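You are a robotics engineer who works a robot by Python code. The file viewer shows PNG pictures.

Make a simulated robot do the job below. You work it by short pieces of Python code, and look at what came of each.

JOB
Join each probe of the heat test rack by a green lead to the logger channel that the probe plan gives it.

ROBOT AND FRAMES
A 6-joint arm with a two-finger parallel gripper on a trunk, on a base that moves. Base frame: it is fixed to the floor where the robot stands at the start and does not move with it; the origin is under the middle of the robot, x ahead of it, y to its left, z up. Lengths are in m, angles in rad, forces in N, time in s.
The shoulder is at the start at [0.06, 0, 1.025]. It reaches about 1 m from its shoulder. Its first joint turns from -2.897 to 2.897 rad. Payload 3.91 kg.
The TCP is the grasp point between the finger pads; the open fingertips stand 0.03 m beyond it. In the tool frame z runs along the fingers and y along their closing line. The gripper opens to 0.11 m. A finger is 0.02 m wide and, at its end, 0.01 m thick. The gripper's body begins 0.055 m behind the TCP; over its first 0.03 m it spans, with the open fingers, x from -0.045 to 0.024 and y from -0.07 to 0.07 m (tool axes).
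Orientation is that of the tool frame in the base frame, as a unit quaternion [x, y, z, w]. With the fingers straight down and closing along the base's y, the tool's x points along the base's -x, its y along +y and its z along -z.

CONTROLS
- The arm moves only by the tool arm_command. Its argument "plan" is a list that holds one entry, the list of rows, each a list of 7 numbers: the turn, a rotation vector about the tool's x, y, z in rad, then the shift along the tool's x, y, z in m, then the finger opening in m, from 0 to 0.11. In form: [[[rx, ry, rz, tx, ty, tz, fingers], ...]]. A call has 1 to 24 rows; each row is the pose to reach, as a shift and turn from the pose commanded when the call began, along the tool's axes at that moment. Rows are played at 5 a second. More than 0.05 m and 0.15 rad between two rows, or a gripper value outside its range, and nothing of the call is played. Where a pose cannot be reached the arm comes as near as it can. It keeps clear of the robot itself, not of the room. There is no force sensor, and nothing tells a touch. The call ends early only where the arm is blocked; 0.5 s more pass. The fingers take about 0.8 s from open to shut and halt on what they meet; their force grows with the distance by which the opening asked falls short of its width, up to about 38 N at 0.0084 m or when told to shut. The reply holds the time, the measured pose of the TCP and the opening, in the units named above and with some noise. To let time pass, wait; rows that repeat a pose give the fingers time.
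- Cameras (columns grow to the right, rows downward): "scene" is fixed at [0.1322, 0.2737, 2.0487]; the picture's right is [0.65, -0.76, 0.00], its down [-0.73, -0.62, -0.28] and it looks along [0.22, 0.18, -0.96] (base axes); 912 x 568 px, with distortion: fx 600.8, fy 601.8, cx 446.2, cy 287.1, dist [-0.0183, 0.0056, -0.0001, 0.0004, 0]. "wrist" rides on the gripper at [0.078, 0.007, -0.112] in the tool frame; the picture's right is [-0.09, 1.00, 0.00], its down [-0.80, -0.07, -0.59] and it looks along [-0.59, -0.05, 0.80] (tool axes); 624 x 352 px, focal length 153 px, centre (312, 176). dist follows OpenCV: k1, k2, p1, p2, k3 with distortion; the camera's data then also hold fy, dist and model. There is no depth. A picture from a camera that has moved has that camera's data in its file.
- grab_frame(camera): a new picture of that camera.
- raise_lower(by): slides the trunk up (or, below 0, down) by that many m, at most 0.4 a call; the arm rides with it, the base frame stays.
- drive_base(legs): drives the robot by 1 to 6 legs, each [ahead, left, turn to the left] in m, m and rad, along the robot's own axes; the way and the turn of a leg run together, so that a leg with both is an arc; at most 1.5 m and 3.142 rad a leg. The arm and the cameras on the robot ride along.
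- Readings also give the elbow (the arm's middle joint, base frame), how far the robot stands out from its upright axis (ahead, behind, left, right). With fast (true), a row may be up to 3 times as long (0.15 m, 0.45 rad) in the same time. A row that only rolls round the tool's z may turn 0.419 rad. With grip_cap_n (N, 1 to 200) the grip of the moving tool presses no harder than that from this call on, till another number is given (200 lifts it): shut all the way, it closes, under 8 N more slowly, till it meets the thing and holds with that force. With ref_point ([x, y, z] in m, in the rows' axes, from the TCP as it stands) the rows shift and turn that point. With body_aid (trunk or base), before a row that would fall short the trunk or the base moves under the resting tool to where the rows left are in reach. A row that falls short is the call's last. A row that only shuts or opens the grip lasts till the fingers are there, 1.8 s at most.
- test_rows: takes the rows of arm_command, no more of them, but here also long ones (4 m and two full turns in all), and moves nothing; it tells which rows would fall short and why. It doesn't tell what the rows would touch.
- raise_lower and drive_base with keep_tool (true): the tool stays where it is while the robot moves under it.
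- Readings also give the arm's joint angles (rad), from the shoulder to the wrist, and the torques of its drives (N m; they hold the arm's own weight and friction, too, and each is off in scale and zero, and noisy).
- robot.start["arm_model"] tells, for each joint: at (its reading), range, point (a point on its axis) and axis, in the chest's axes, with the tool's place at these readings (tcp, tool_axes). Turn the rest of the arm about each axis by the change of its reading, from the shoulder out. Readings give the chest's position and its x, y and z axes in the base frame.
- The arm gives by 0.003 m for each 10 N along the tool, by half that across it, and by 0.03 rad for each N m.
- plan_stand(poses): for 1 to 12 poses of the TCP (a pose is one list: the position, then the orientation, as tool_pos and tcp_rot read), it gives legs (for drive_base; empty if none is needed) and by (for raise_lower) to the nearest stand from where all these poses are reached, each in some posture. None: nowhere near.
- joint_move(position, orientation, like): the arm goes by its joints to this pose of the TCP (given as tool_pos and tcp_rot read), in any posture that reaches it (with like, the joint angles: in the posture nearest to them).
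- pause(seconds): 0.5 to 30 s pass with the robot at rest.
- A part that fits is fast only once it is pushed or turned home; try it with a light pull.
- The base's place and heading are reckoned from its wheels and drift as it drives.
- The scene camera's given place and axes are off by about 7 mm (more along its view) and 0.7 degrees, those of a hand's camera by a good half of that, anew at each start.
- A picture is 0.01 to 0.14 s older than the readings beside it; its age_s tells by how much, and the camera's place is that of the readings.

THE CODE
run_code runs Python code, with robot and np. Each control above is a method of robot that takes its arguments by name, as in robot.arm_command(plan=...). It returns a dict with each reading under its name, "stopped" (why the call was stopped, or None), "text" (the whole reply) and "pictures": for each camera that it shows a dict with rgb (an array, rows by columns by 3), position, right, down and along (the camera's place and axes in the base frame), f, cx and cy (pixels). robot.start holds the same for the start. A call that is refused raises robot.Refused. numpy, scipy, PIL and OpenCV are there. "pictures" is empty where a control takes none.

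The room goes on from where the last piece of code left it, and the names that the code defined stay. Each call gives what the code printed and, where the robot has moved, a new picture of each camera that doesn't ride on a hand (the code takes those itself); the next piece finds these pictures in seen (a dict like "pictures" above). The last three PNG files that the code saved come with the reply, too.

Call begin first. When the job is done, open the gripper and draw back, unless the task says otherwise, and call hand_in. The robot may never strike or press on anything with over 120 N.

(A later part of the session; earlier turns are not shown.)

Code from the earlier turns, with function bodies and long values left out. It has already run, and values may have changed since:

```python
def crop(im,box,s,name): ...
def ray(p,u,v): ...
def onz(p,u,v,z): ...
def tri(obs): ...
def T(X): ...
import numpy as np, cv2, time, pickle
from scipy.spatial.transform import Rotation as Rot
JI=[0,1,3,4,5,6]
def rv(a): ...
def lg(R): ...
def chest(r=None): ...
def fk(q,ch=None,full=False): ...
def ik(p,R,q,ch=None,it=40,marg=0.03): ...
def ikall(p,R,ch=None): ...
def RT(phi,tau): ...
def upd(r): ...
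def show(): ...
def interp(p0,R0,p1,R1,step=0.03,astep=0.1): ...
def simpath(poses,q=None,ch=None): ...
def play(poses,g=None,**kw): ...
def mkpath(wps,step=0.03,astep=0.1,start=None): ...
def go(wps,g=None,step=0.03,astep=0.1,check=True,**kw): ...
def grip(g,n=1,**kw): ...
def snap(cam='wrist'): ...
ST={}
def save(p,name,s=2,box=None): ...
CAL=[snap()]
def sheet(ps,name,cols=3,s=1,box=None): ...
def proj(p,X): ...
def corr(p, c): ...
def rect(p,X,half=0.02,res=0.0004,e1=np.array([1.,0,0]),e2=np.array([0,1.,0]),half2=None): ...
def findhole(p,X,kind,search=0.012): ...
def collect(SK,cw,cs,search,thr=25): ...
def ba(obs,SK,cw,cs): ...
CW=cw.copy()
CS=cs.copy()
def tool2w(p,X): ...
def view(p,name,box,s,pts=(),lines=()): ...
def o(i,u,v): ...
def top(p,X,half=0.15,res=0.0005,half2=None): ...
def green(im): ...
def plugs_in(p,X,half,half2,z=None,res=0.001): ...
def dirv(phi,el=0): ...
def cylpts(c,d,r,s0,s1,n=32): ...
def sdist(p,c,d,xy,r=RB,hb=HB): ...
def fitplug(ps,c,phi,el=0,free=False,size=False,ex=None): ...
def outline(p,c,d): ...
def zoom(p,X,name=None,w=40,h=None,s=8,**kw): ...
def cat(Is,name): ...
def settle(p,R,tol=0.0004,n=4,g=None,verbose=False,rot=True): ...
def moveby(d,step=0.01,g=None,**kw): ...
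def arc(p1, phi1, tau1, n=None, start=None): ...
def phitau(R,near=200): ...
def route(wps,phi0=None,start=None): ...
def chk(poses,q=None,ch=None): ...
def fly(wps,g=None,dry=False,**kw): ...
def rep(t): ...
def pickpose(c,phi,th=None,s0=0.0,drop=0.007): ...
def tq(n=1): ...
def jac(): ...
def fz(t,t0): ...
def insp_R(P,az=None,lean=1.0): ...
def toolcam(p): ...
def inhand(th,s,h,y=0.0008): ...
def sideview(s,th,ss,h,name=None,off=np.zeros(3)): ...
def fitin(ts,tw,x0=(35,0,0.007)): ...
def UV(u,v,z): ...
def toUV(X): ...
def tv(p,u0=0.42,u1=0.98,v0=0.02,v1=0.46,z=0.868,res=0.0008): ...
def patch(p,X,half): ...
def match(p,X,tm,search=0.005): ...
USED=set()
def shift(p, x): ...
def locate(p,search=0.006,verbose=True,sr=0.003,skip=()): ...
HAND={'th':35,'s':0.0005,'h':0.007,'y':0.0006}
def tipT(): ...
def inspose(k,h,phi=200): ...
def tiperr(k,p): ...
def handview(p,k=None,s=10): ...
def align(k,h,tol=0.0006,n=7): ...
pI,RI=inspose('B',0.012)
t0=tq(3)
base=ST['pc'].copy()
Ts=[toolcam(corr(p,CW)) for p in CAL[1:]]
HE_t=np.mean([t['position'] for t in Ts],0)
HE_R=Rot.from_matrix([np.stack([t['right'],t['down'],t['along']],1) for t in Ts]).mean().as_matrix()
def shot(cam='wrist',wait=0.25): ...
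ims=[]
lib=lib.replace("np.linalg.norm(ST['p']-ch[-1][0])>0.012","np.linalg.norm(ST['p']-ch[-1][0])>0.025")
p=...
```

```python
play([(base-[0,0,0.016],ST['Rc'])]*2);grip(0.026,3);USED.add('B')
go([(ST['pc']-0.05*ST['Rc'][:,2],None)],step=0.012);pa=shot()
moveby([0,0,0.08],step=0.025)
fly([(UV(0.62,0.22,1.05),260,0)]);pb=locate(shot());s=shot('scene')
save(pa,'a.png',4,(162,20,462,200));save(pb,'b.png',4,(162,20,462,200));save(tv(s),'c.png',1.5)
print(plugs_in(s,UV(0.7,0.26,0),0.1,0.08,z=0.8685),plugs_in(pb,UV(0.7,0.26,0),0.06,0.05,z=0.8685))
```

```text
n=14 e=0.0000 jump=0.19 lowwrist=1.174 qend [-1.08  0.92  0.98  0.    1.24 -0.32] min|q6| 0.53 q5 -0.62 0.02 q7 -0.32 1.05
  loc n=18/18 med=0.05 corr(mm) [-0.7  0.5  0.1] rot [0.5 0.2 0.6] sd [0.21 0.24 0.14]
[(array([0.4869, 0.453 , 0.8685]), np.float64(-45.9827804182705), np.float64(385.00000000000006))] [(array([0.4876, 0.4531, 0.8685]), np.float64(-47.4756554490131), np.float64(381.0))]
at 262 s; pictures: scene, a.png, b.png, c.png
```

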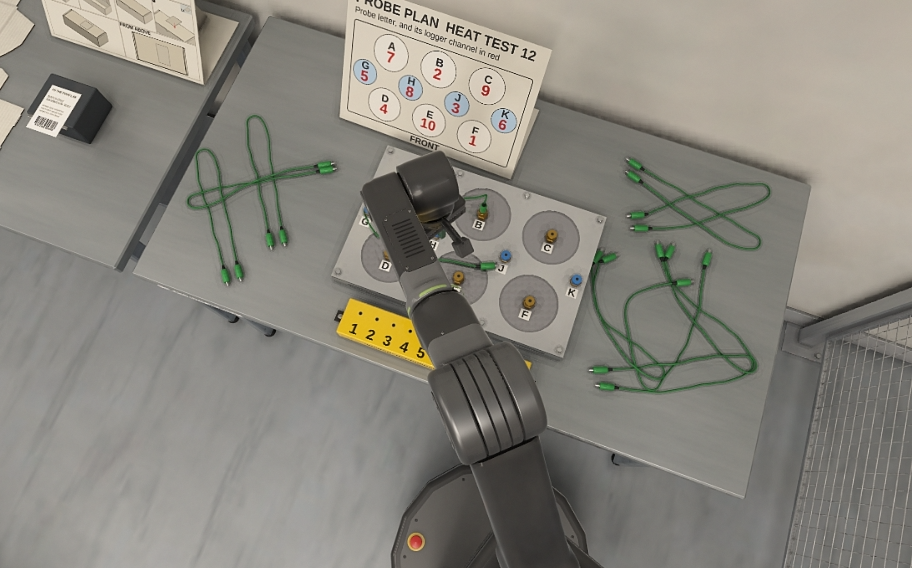

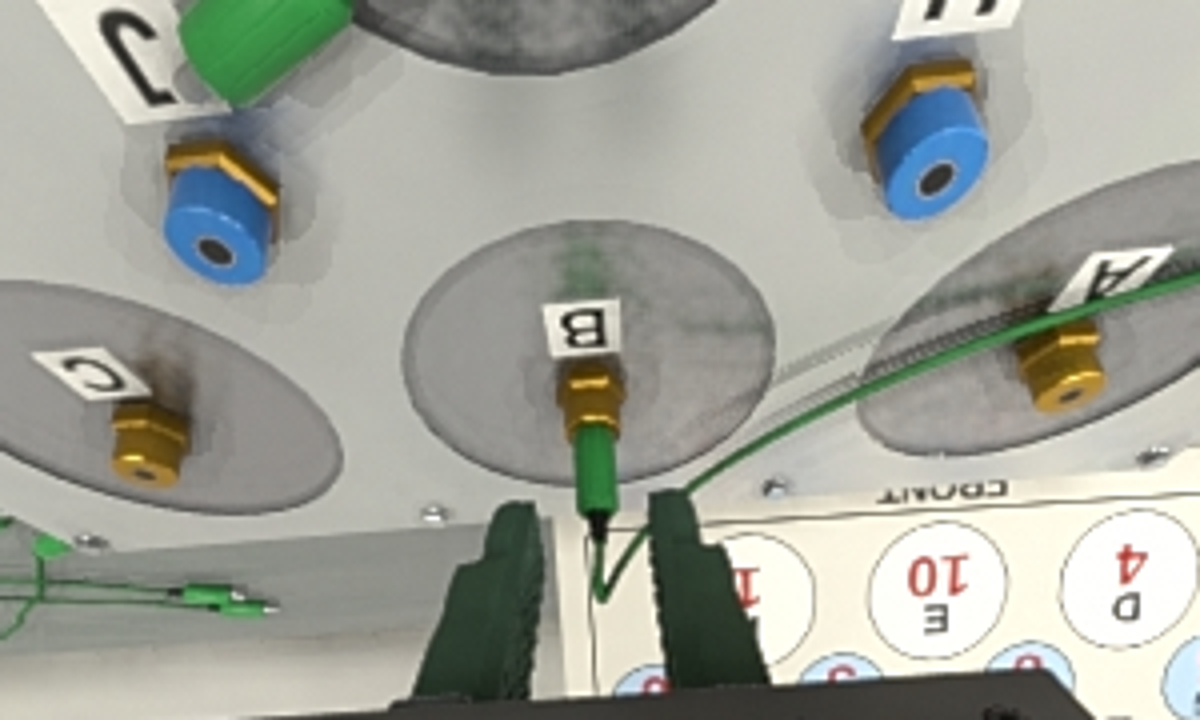

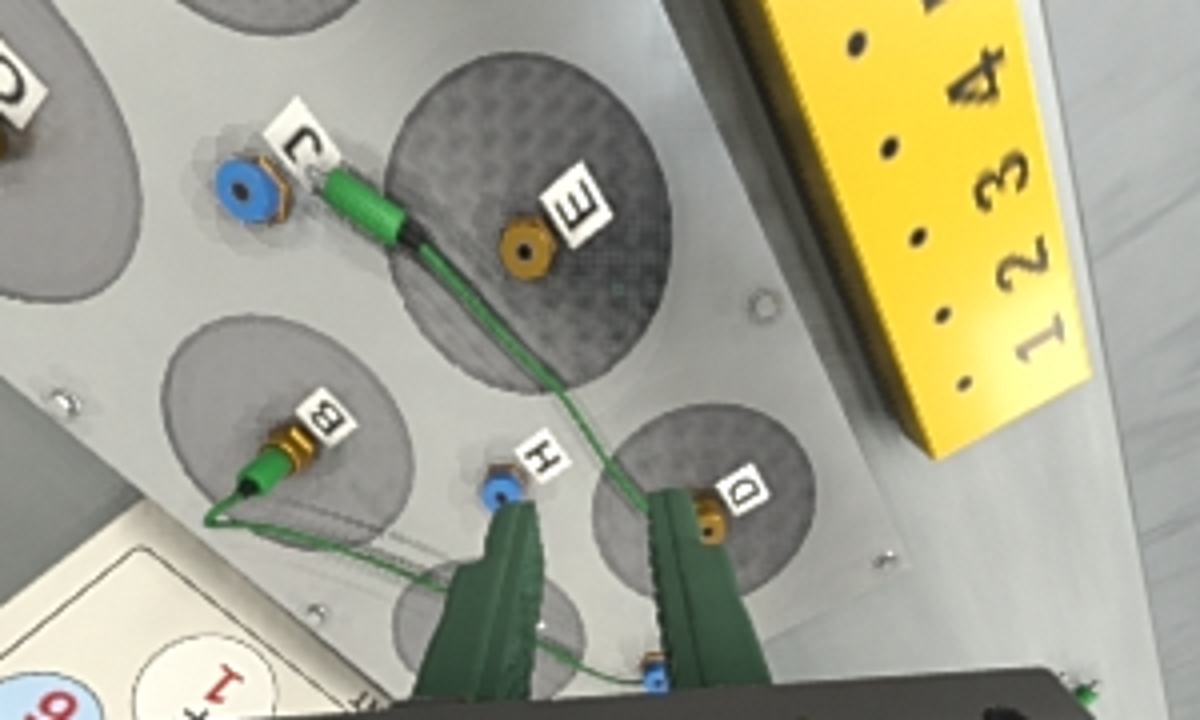

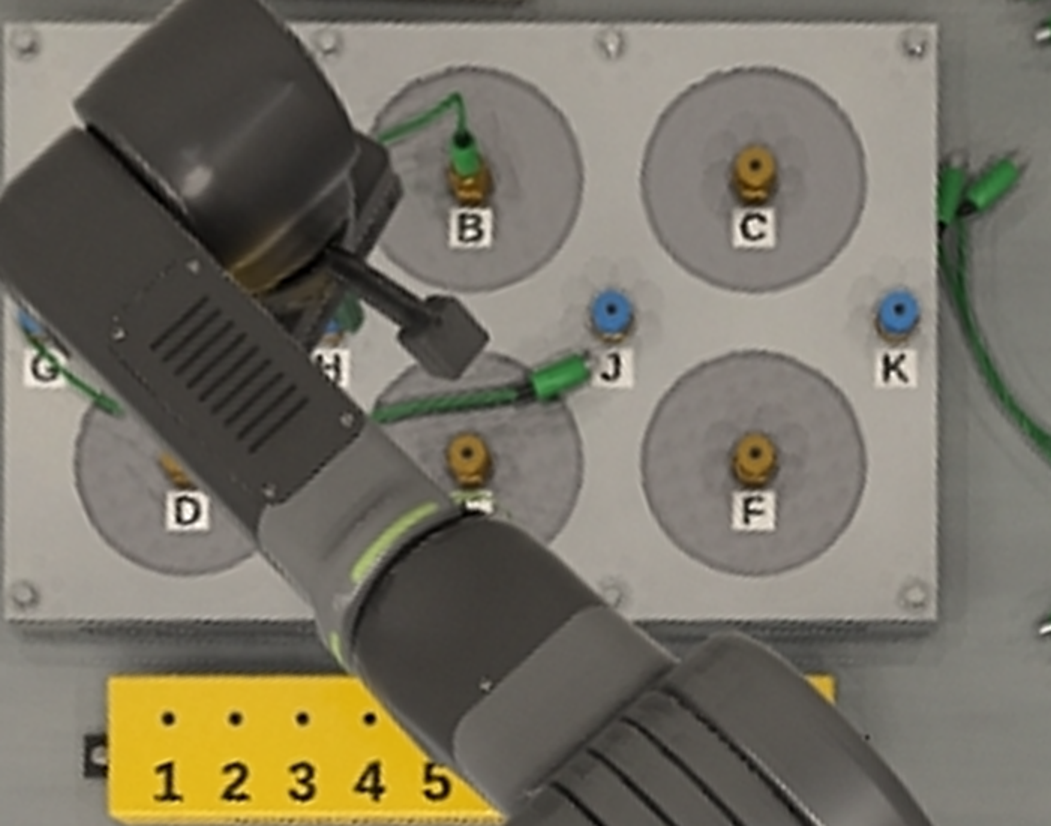

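```python
lib5=r'''
C1=np.array([-0.01,0.0005,0.03]);H0=0.0078
def pickpose(c,phi,th,s0=0.0):
    R=RT(phi,90-th);return c-s0*dirv(phi)-[0,0,H0]-R@C1,R
def rel(p,c,phi):
    # plug against the finger corner: along, sideways, up (mm), azimuth error
    c1=p['tp']+p['tR']@C1;f=phitau(p['tR'],phi)[0];d=c-c1
    return np.array([d@dirv(f),d@dirv(f+90),d[2]])*1000,phi-f
def touch(maxd=0.02,fast=0.0,Fs=3.5,step=0.0015):
    if fast>0: moveby([0,0,-fast],step=0.005)
    t0=tq(2);z0=ST['pc'][2];log=[]
    while z0-ST['pc'][2]<maxd:
        play([(ST['pc']-[0,0,step],ST['Rc'])]*2);F=fz(tq(1),t0);log.append(round(F,1))
        if F>Fs*0.6:
            F=fz(tq(2),t0)
            if F>Fs: break
    print('  touch',log,'c1z',round((ST['p']+ST['R']@C1)[2],4))
    if F<=Fs: raise RuntimeError('no touch')
    play([(ST['pc']+[0,0,(F-2.0)/2500],ST['Rc'])]*2)
def pick1(c,phi,th=35,g=0.022,s0=0.001,off=0.0,via=(),ex=None):
    # go above the plug, look, go down to a light touch, look again
    pk,Rk=pickpose(np.array(c,float),phi,th,s0)
    fly(list(via)+[(pk+[0,0,0.07],phi,90-th),(pk+[0,0,0.025],phi,90-th)],g=max(g,0.024))
    p=shot();c2,f2,_,e=fitplug([p],c,phi,ex=ex);print('  seen',c2,round(f2,1),'rms',round(e,2),'moved',((c2-c)*1000).round(1))
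    I0=zoom(p,c2,None,35,35,6,lines=outline(p,c2,dirv(f2)))
    if np.linalg.norm(c2-c)>0.009 or abs(f2-phi)>12: I0.save('a.png');raise RuntimeError('plug not where expected')
    ST.update(pk_th=th,pk_g=g,pk_s0=s0,pk_off=off,pk_ex=ex)
    pk,Rk=pickpose(c2+off*dirv(f2+90),f2,th,s0);d=ST['pc']-p['tp'];d[2]=0
    go([(pk+d+[0,0,0.022],Rk)],g=g);grip(g,2);ST['phi']=f2
    touch(0.022,fast=0.013);I1=pick2(c2,f2);cat([I0,I1],'a.png')
def pick2(c,phi):
    p=shot();c=np.array(c,float);c[2]=(p['tp']+p['tR']@C1)[2]+H0
    c2,f2,_,e=fitplug([p],c,phi,ex=ST['pk_ex']);r,da=rel(p,c2,f2);print('  at touch: along,side,up',r.round(1),'dphi',round(da,1),'rms',round(e,2))
    ST.update(pk_c=c2,pk_phi=f2,pk_r=r,pk_da=da,pk_p=p)
    return zoom(p,c2,None,35,35,6,lines=outline(p,c2,dirv(f2)))
def repick():
    r=ST['pk_r']/1000;f=phitau(ST['Rc'],ST['pk_phi'])[0];R=RT(f+ST['pk_da'],90-ST['pk_th'])
    moveby([0,0,0.005]);c1=ST['pc']+ST['Rc']@C1+(r[0]-ST['pk_s0'])*dirv(f)+(r[1]+ST['pk_off'])*dirv(f+90)
    go([(c1-R@C1,R)],step=0.003);touch(0.012);pick2(ST['pk_c'],ST['pk_phi']).save('a.png')
def close(lift=0.03):
    p=shot();HAND.update(th=90-phitau(p['tR'])[1],s=ST['pk_r'][0]/1000,h=H0,y=0.0005)
    grip(0.0,1);grip(0.0,2);w=ST['r']['width'];moveby([0,0,lift],step=0.008);p=shot();ST['inh']=p;print('  width',w,ST['r']['width'],HAND)
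    cat([handview(p,None,6),view(p,None,(288,112,332,182),6)],'b.png')
    if not 0.0105<ST['r']['width']<0.0145: raise RuntimeError('odd width')
'''
open('lib5.py','w').write(lib5);exec(lib5)
c,phi,_,e=fitplug([pb,s],[0.4875,0.453,0.8685],-47,free=True);print(c,phi,_,e)
pick1(np.array([c[0],c[1],0.869]),phi+360,th=40,via=[(UV(0.66,0.23,1.02),300,25)])
```

```text
[0.4883 0.453  0.8661] -44.07028525229693 -11.756117650235678 0.06509838751507793
n=18 e=0.0000 jump=0.09 lowwrist=1.011 qend [-1.15  1.25  1.1  -0.84  1.3  -0.76] min|q6| 1.28 q5 -0.84 -0.02 q7 -0.87 -0.38
  seen [0.4892 0.4534 0.869 ] 312.1 rms 0.13 moved [0.9 0.4 0. ]
  touch [0.3, 0.3, -0.3, 1.0, -0.3, 0.5, 0.1, -0.1, 1.7, 6.4] c1z 0.8594
  at touch: along,side,up [1.  1.8 7.8] dphi 0.7 rms 0.14
at 275 s; pictures: scene, a.png
```

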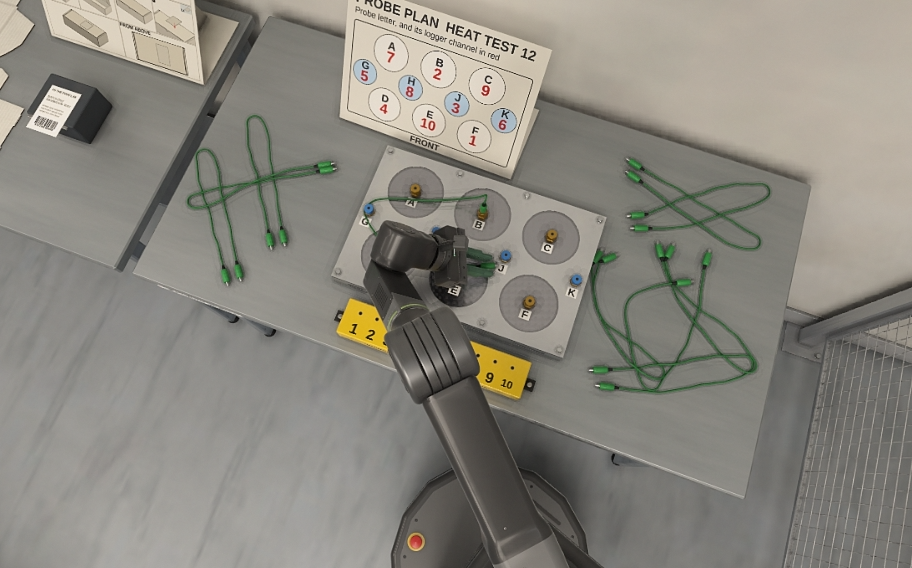

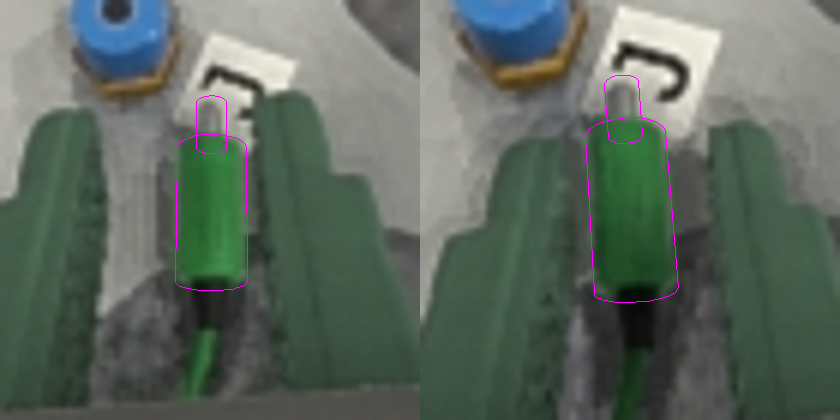

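```python
close()
pI,RI=inspose(2,0.012)
fly([(ST['pc']+[0,0,0.08],None,30),(UV(0.62,0.16,1.02),250,-20),(pI+[0,0,0.06],200,-HAND['th']),(pI,200,-HAND['th'])])
p=locate(shot());print(tiperr(2,p)[1]);save(p,'a.png',3,(0,0,624,200));cat([handview(p,2),view(p,None,(288,112,332,182),10)],'c.png')
```

```text
width 0.0125 0.0125 {'th': np.float64(40.09357262913493), 's': np.float64(0.0009953966813940915), 'h': 0.0078, 'y': 0.0005}
n=35 e=0.0000 jump=0.38 lowwrist=1.039 qend [-1.48  1.01  1.69 -1.44  0.63  2.42] min|q6| 0.29 q5 -1.44 0.09 q7 -0.98 2.42
  loc n=17/18 med=0.08 corr(mm) [ 1.4 -0.7  0.6] rot [-4.1  9.8 -0.4] sd [0.13 0.05 0.11]
[ 5.1569  2.1818 14.6778]
at 286 s; pictures: scene, b.png, a.png, c.png
```

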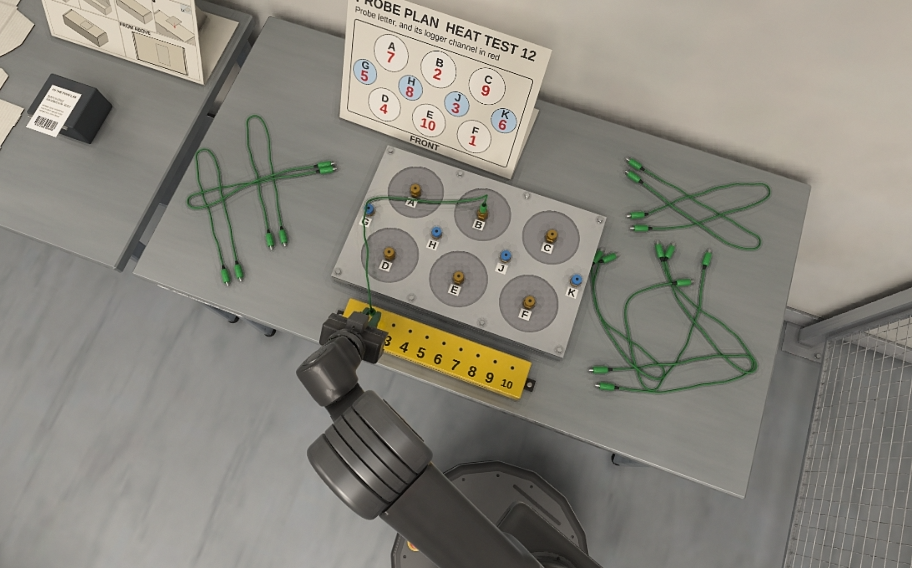

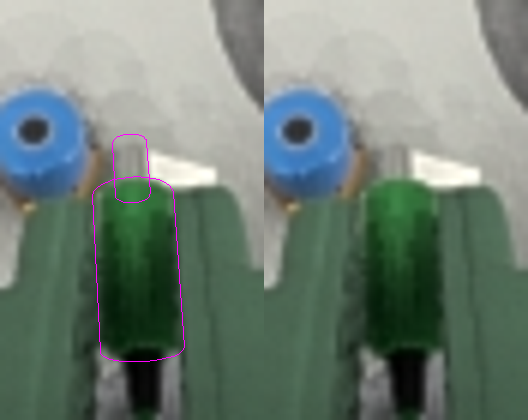

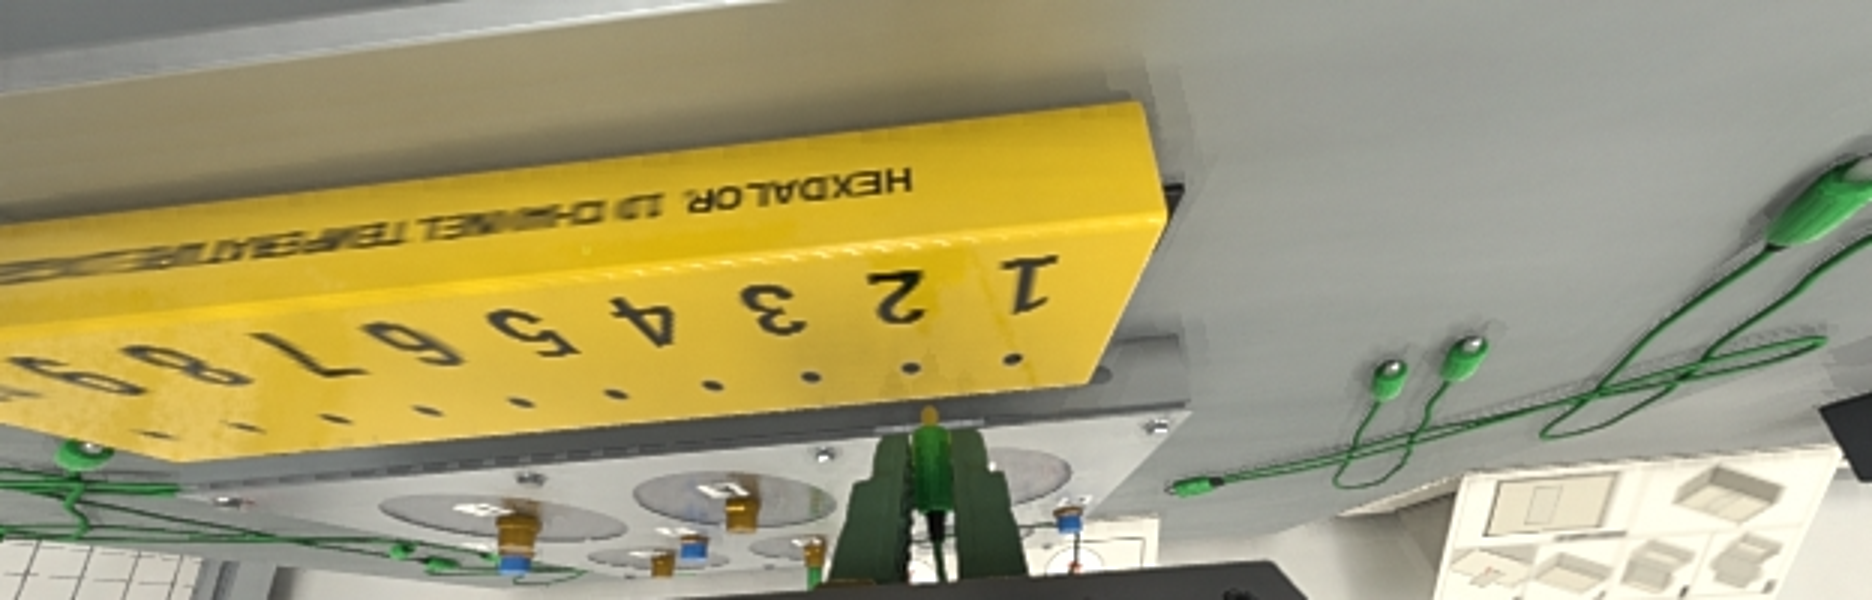

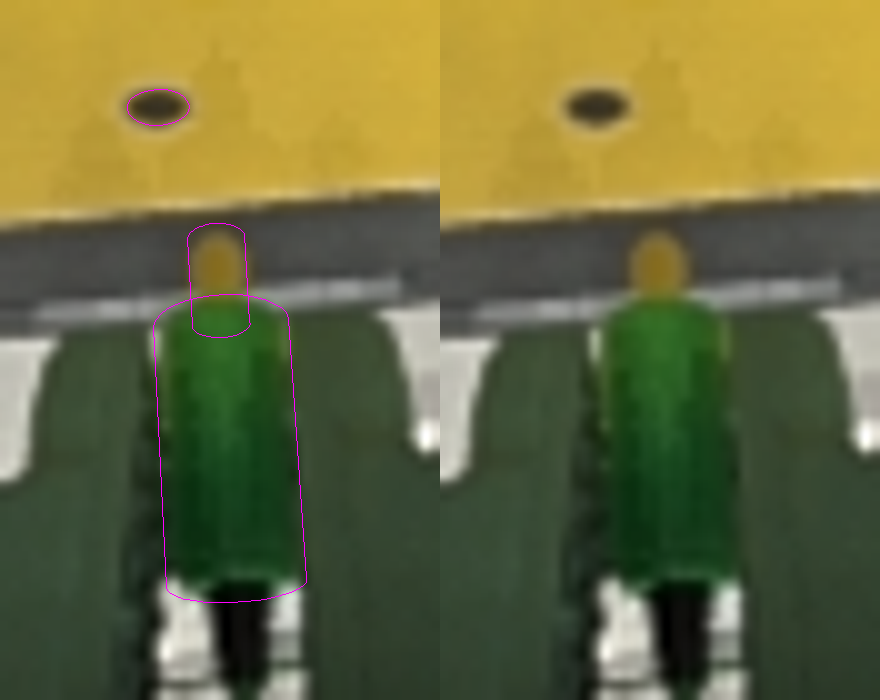

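```python
lib6=r'''
def insert(k,Fmax=26):
    p=align(k,0.0035,tol=0.0005,n=6);t0=tq(3);log=[];home=False;prev=None;ST['t0']=t0;z0=ST['pc'][2];zt0=tiperr(k,p)[1][2]
    for i in range(24):
        t,e=tiperr(k,p);lat=np.array([t[0],t[1],0])*(0.6 if e[2]>0.3 else 0)
        play([(ST['pc']-lat-[0,0,0.002],ST['Rc'])]*2);p=locate(shot(),verbose=False,skip=(k,));F=fz(tq(2),t0);e=tiperr(k,p)[1];log.append((*e.round(1).tolist(),round(F,1)))
        if p['nloc']<2: print(log);raise RuntimeError('lost')
        if F>7 and e[2]>-1.5:
            print(log);cat([handview(p,k),view(p,None,(288,112,332,182),10)],'c.png');moveby([0,0,0.008],step=0.004);raise RuntimeError('missed the hole')
        if e[2]<-8.8 and F>14 and prev is not None and prev-e[2]<0.35: home=True;break
        if F>Fmax: break
        prev=e[2]
    print('  push',log);I0=handview(p,k,6)
    if not home: I0.save('c.png');moveby([0,0,F/2500],step=0.004);raise RuntimeError('not home')
    eh=e.copy();play([(ST['pc']+[0,0,(F-3)/2500],ST['Rc'])]*2);log=[]
    for i in range(10):
        F=fz(tq(2),t0);log.append(round(F,1))
        if F<-3: break
        play([(ST['pc']+[0,0,0.001],ST['Rc'])]*2)
    p=locate(shot(),verbose=False,skip=(k,));e=tiperr(k,p)[1];print('  pull',log,'tip',e.round(1))
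    play([(ST['pc']+[0,0,F/2500],ST['Rc'])]*2)
    cat([I0,view(p,None,(288,112,332,182),6)],'c.png')
    if e[2]-eh[2]>0.7: raise RuntimeError('came out')
    USED.add(k);LOG.append((k,dict(HAND),eh))
def release(g=0.024,back=0.045,up=0.09):
    grip(g,3);go([(ST['pc']-back*ST['Rc'][:,2],None)],step=0.012);p=shot();save(p,'b.png',3,(162,20,462,200));moveby([0,0,up],step=0.025)
'''
LOG=[]
open('lib6.py','w').write(lib6);exec(lib6)
insert(2);release()
```

```text
loc n=18/18 med=0.08 corr(mm) [ 1.4 -0.7  0.6] rot [-4.1  9.8 -0.4] sd [0.13 0.05 0.11]
  align [ 5.2  2.2 14.7]
  align [ 0.3 -0.4  3.6]
  align [-0.9 -0.   3.2]
  align [0.2 0.  3.6]
  push [(-0.0, 0.2, 1.4, -0.1), (-0.2, -0.3, -0.2, -0.1), (-0.2, -0.3, -1.4, 1.9), (-0.2, -0.3, -3.0, 3.6), (-0.2, -0.3, -4.2, 5.9), (-0.1, -0.4, -4.7, 7.6), (-0.2, -0.3, -7.2, 8.5), (-0.1, -0.3, -8.7, 8.3), (-0.2, -0.3, -9.8, 11.4), (-0.2, -0.3, -9.8, 15.0)]
  pull [3.2, 0.7, -2.4, -7.6] tip [-0.2 -0.3 -9.8]
at 308 s; pictures: scene, c.png, b.png
```

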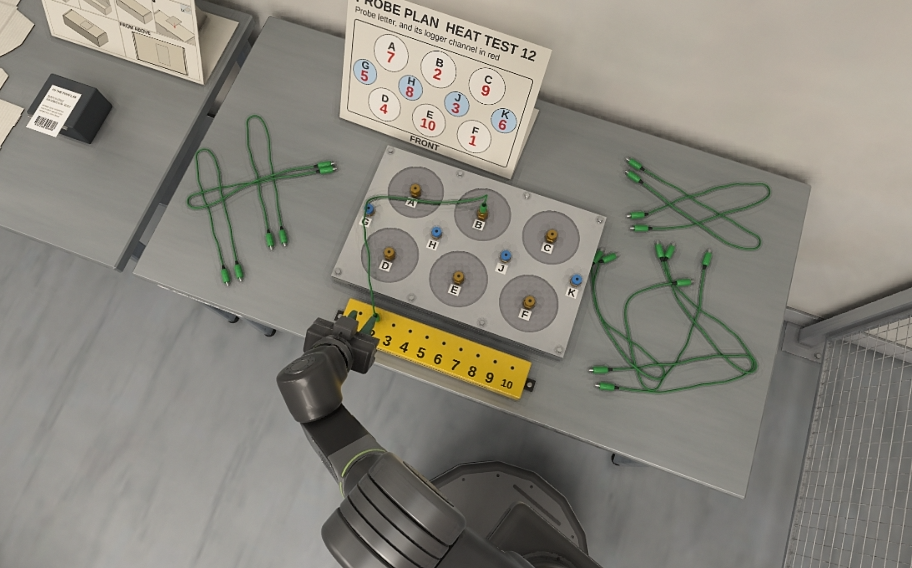

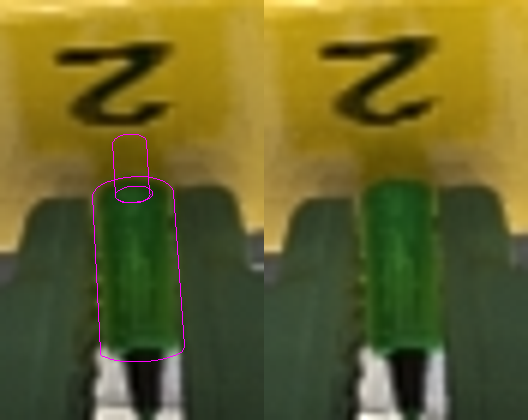

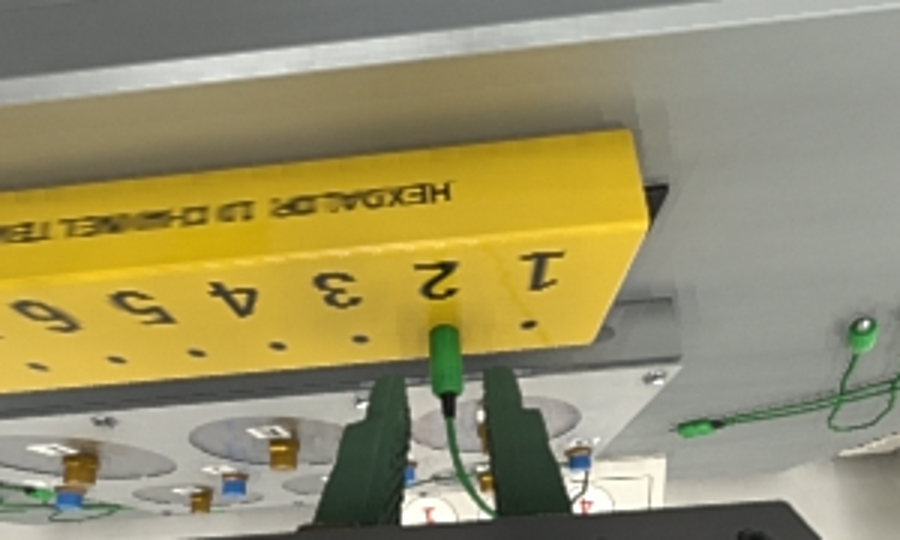

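```python
fly([(UV(0.62,0.10,1.10),200,0),(UV(1.02,0.20,1.0),200,0)],g=0.11)
Q=[]
for w in [(1.06,0.20,0.90),(1.20,0.26,0.90),(1.12,0.42,0.92)]:
    fly([(UV(*w),200,10)]);Q.append(shot())
def tvs(p,u0,u1,v0,v1,res=0.0003,z=0.821): return tv(p,u0,u1,v0,v1,z,res)
save(tvs(Q[0],0.92,1.25,0.04,0.25,0.00025),'a.png',1);save(tvs(Q[1],1.05,1.38,0.10,0.31,0.00025),'b.png',1);save(tvs(Q[2],0.91,1.30,0.25,0.48,0.0003),'c.png',1)
```

```text
n=26 e=0.0000 jump=0.19 lowwrist=1.154 qend [-0.43  0.73  1.54  0.    0.87  0.08] min|q6| 0.68 q5 -1.02 0.0 q7 0.08 2.0
n=5 e=0.0000 jump=0.05 lowwrist=1.102 qend [-0.35  0.97  1.45  0.    0.9   0.  ] min|q6| 0.87 q5 0.0 0.01 q7 0.0 0.07
n=7 e=0.0000 jump=0.06 lowwrist=1.100 qend [-0.12  1.1   1.12 -0.04  1.08 -0.21] min|q6| 0.92 q5 -0.04 -0.01 q7 -0.21 -0.03
n=8 e=0.0000 jump=0.13 lowwrist=1.102 qend [-0.27  1.39  0.4  -0.01  1.53 -0.08] min|q6| 1.13 q5 -0.04 -0.01 q7 -0.19 -0.08
at 322 s; pictures: scene, a.png, b.png, c.png
```

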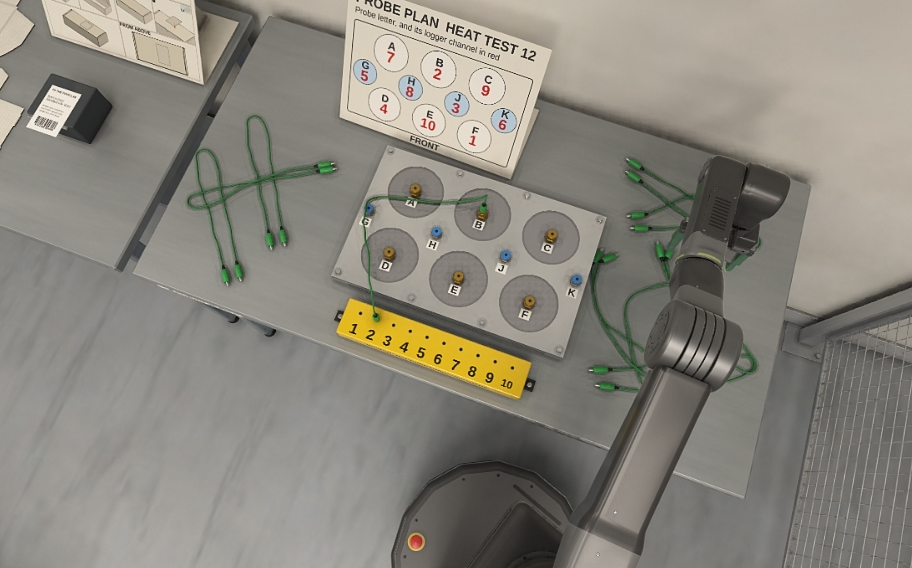

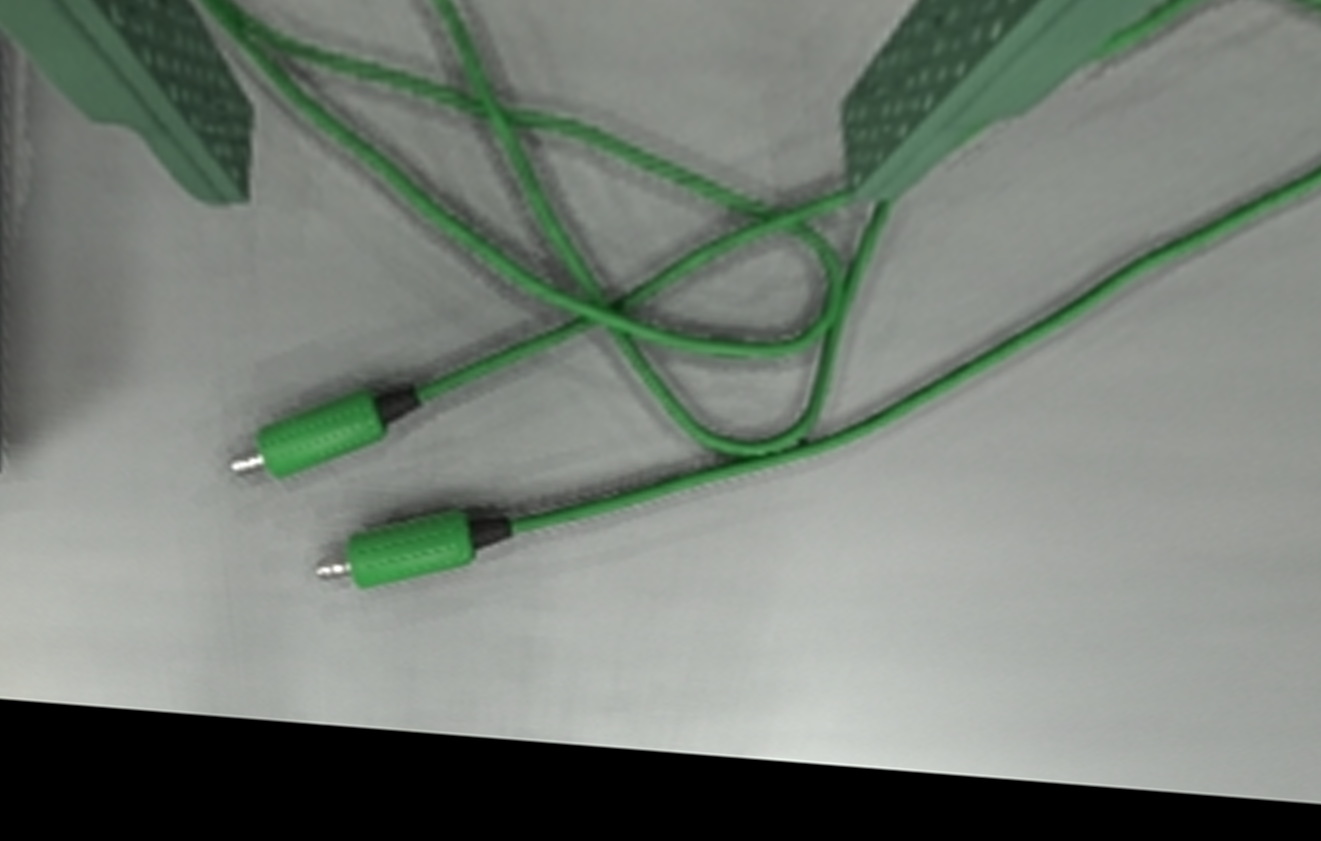

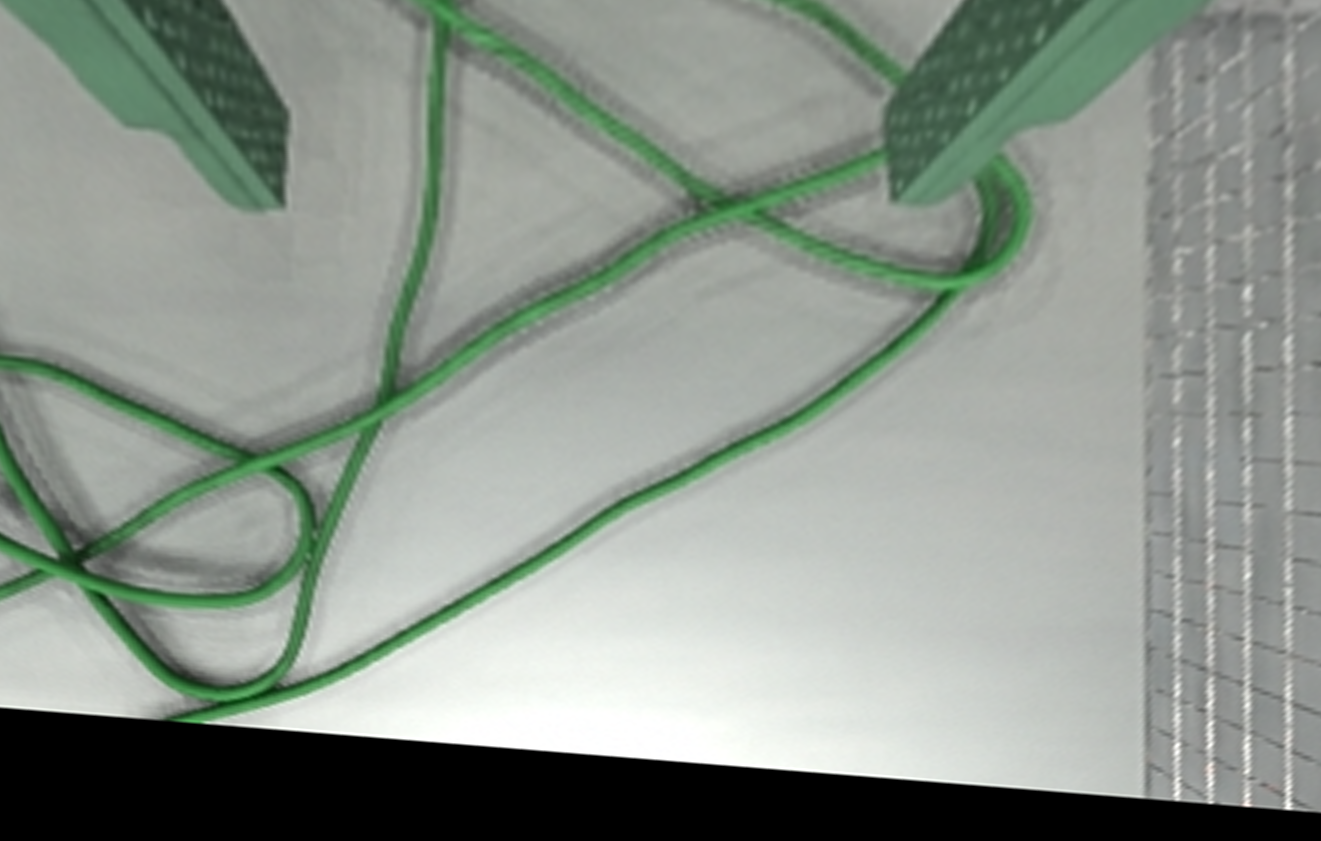

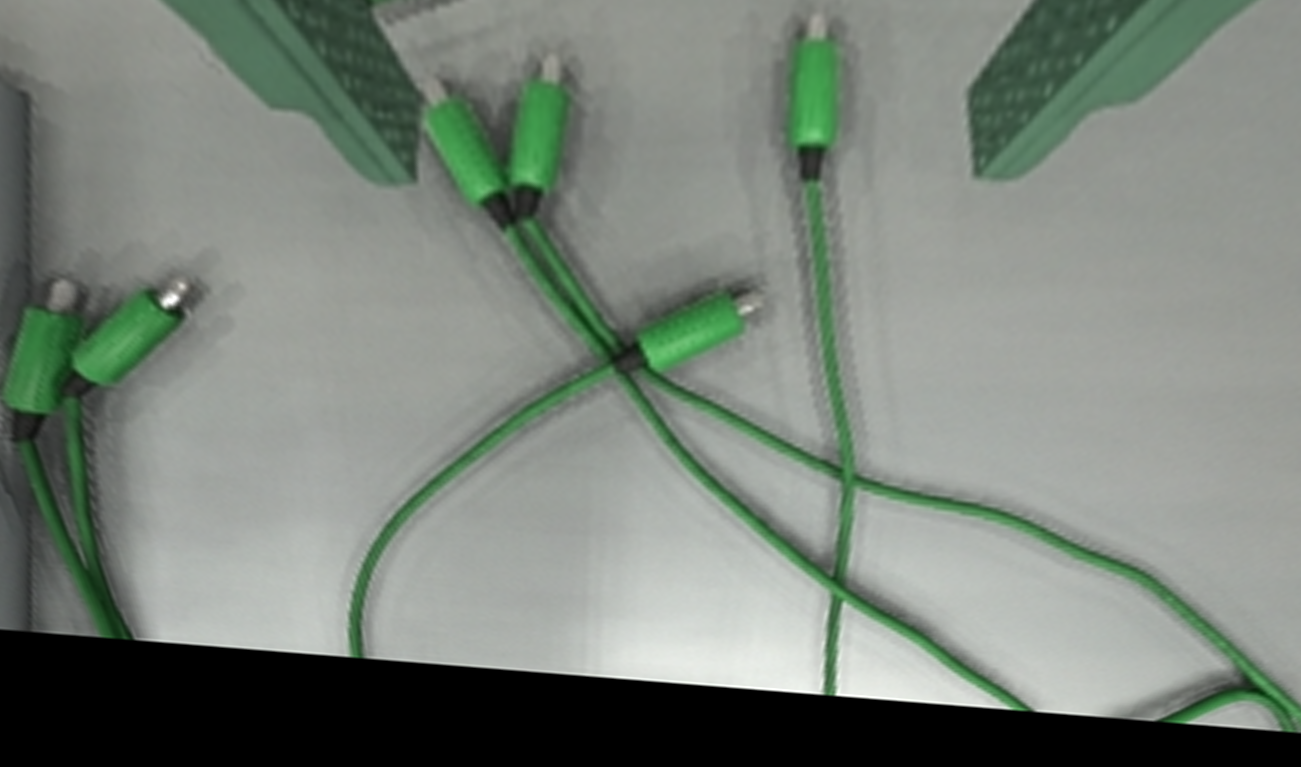

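```python
ZP=0.823
c,phi,el,e=fitplug([Q[0]],UV(1.023,0.112,ZP),123);print(c,phi,e)
pick1(c,phi,th=37,via=[(UV(1.08,0.22,0.98),170,10)])
```

```text
[0.4517 0.1164 0.823 ] 122.98813138089615 0.07665816191925379
n=24 e=0.0000 jump=0.16 lowwrist=0.990 qend [-0.02  1.14  1.42  0.78  1.3   0.5 ] min|q6| 1.09 q5 -0.0 0.78 q7 -0.02 0.59
  seen [0.4512 0.1172 0.823 ] 122.9 rms 0.08 moved [-0.5  0.8  0. ]
  touch [-0.1, 0.3, -0.0, 3.2, 8.2] c1z 0.8206
  at touch: along,side,up [-1.9  2.4  7.8] dphi -1.3 rms 0.16
at 335 s; pictures: scene, a.png
```

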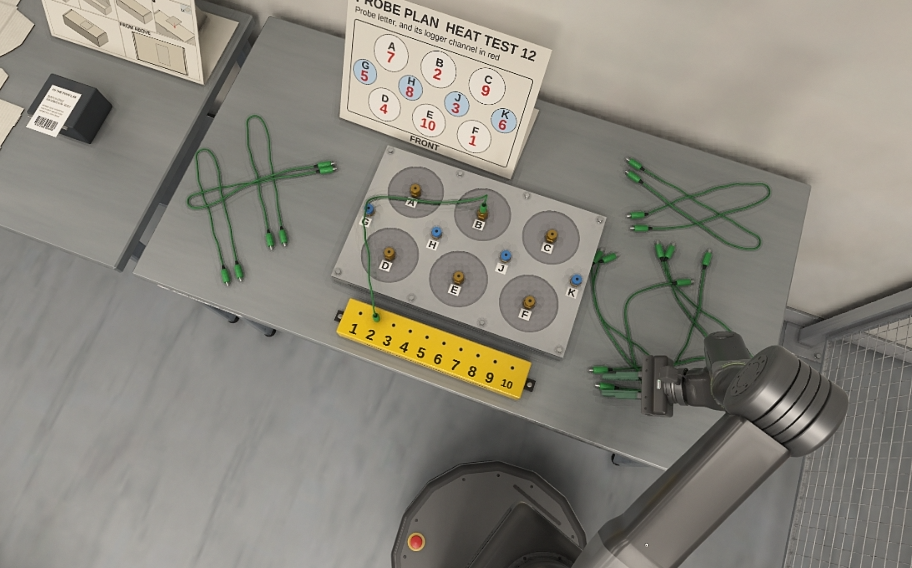

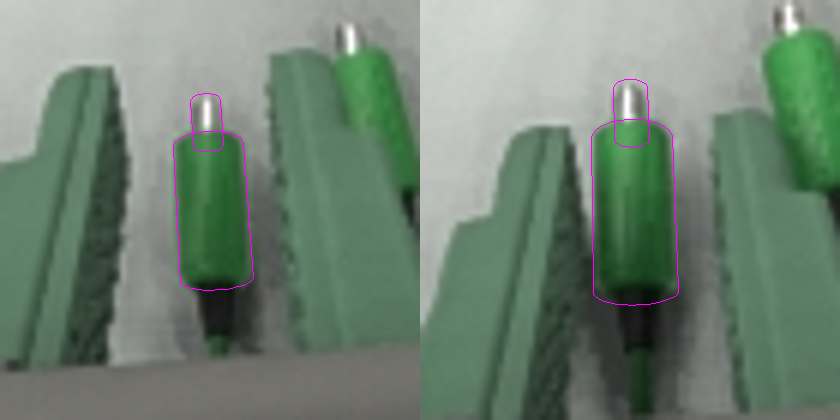

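```python
p=shot();pl=locate(p,search=0.009,sr=0.008);print('c1 raw',p['tp']+p['tR']@C1,'c1 located',pl['tp']+pl['tR']@C1,phitau(p['tR']),phitau(pl['tR']));save(p,'b.png',2,(0,0,624,200))
print(fitplug([pl,locate(Q[0])],c,phi,free=True))
```

```text
loc n=2/2 med=0.02 corr(mm) [ 0.6  0.  -1.1] rot [-0.9 -2.3  1.5] sd [0.89 1.39 1.56]
c1 raw [0.453  0.1174 0.8209] c1 located [0.4537 0.1173 0.8198] (np.float64(122.74168518904578), np.float64(53.47865157390884)) (np.float64(122.83030445349162), np.float64(53.363382441444415))
  loc n=2/2 med=0.02 corr(mm) [-0.4 -1.8  1.1] rot [-0.   0.3 -0. ] sd [0.61 1.13 0.95]
(array([0.4522, 0.1143, 0.8277]), np.float64(123.66309952589013), np.float64(-9.276142304450344), 0.14608895862658833)
at 335 s; pictures: b.png
```

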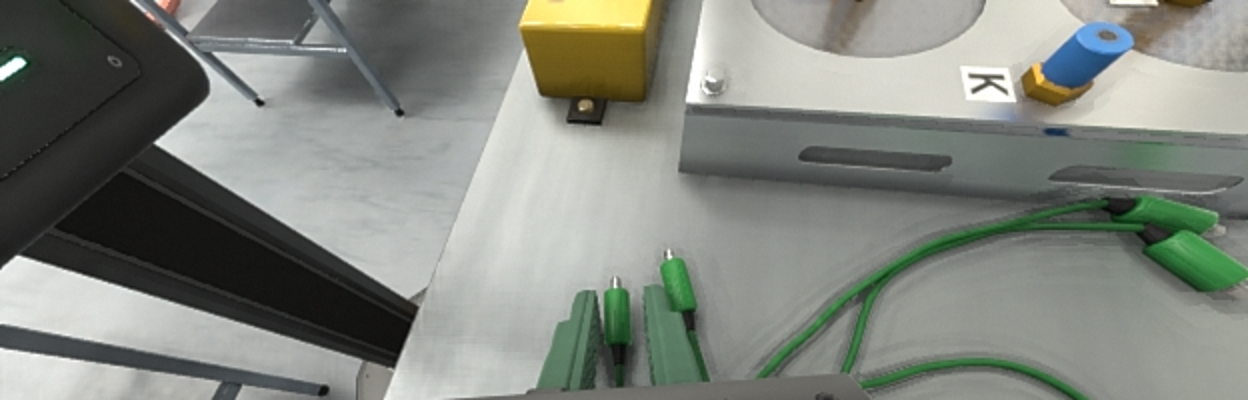

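```python
repick();close()
fly([(UV(1.06,0.12,0.98),135,30),(UV(1.16,0.16,1.10),160,-5)]);pa=shot()
fly([(UV(1.14,0.19,1.22),170,-5)]);pb=shot()
save(np.vstack([p['rgb'][:200,100:520] for p in (pa,pb)]),'c.png',3)
```

```text
touch [-0.2, -0.2, 2.2, 8.9] c1z 0.8196
  at touch: along,side,up [ 0.4 -0.2  7.8] dphi 0.2 rms 0.13
  width 0.0123 0.0123 {'th': np.float64(36.50631600745543), 's': np.float64(0.0004195713872644392), 'h': 0.0078, 'y': 0.0005}
n=15 e=0.0000 jump=0.07 lowwrist=1.028 qend [-0.16  0.51  1.57 -0.05  0.99  0.53] min|q6| 0.99 q5 -0.05 0.73 q7 0.53 0.69
n=6 e=0.0000 jump=0.06 lowwrist=1.321 qend [-0.2   0.43  1.3  -0.03  1.32  0.39] min|q6| 1.05 q5 -0.05 -0.03 q7 0.39 0.51
at 349 s; pictures: scene, a.png, b.png, c.png
```

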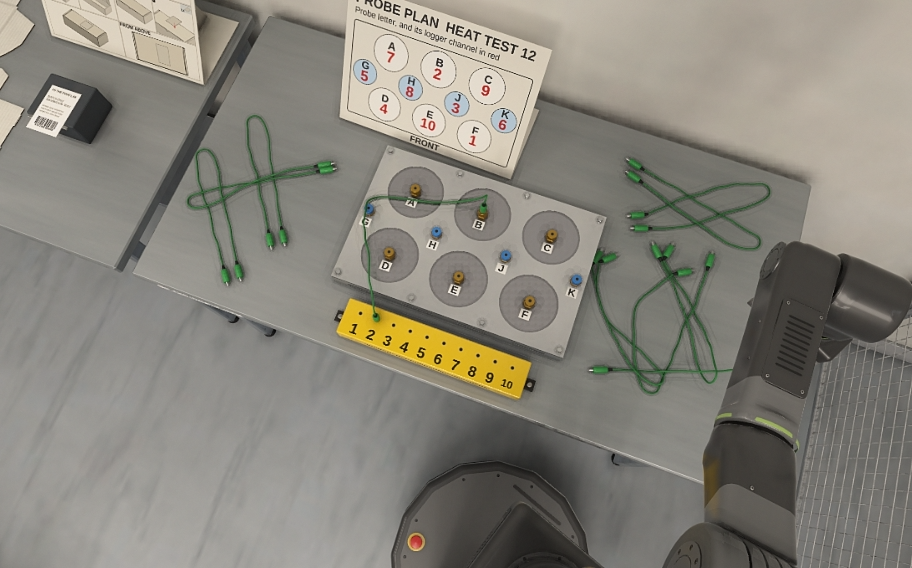

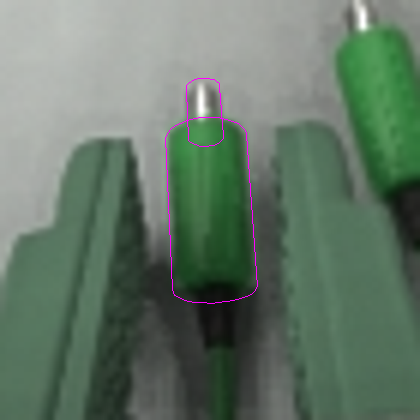

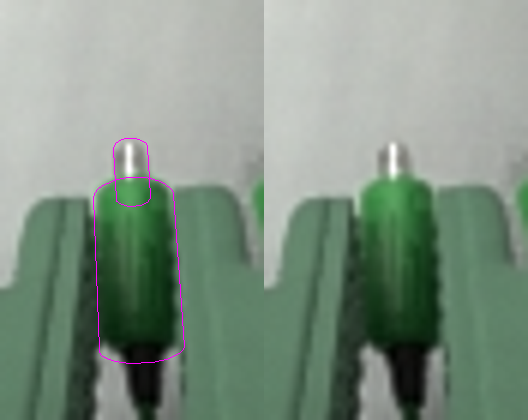

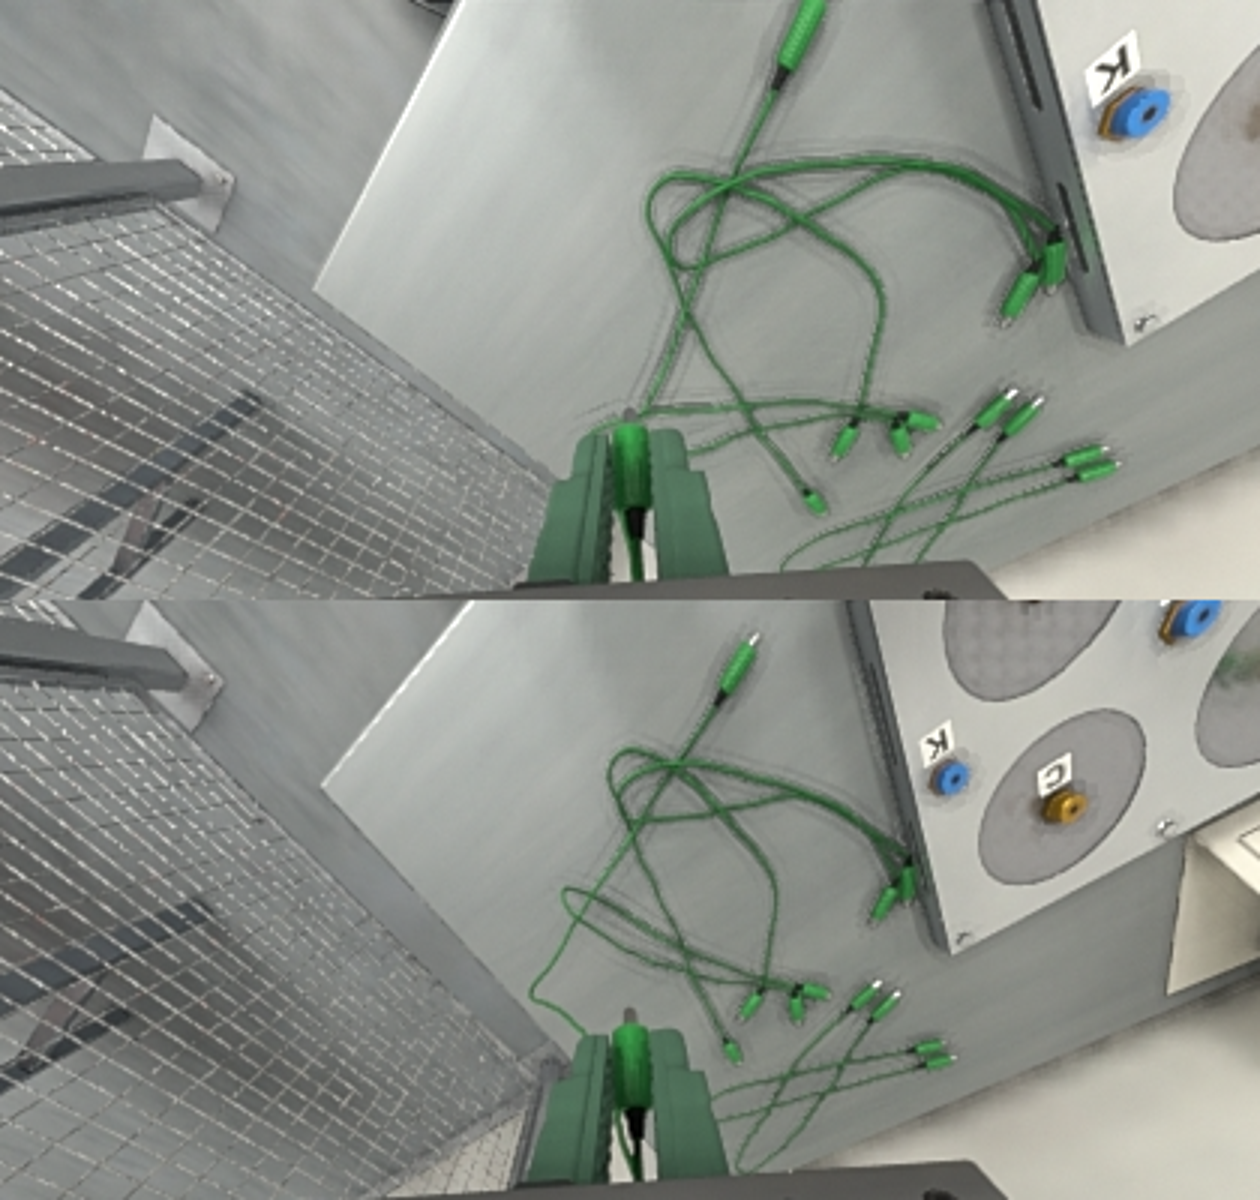

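```python
ps=[]
for w in [(1.13,0.17,1.32,175,-8),(1.12,0.16,1.40,175,-8),(1.11,0.15,1.47,175,-10),(1.11,0.15,1.53,175,-14)]:
    play(mkpath([(UV(*w[:3]),RT(*w[3:]))],step=0.015));upd(robot.pause(seconds=0.5));ps.append(shot())
ST['phi']=175;show()
sheet(ps,'a.png',2,4,(210,10,430,160))
```

```text
t 358.6 p [0.5154 0.0476 1.5301] w 0.0123 q [-0.284  0.326  0.     0.586 -0.093  1.995  0.325] tq [-0.33, -17.99, 0.38, -10.33, -0.88, -0.21, -0.03]
at 359 s; pictures: scene, a.png
```

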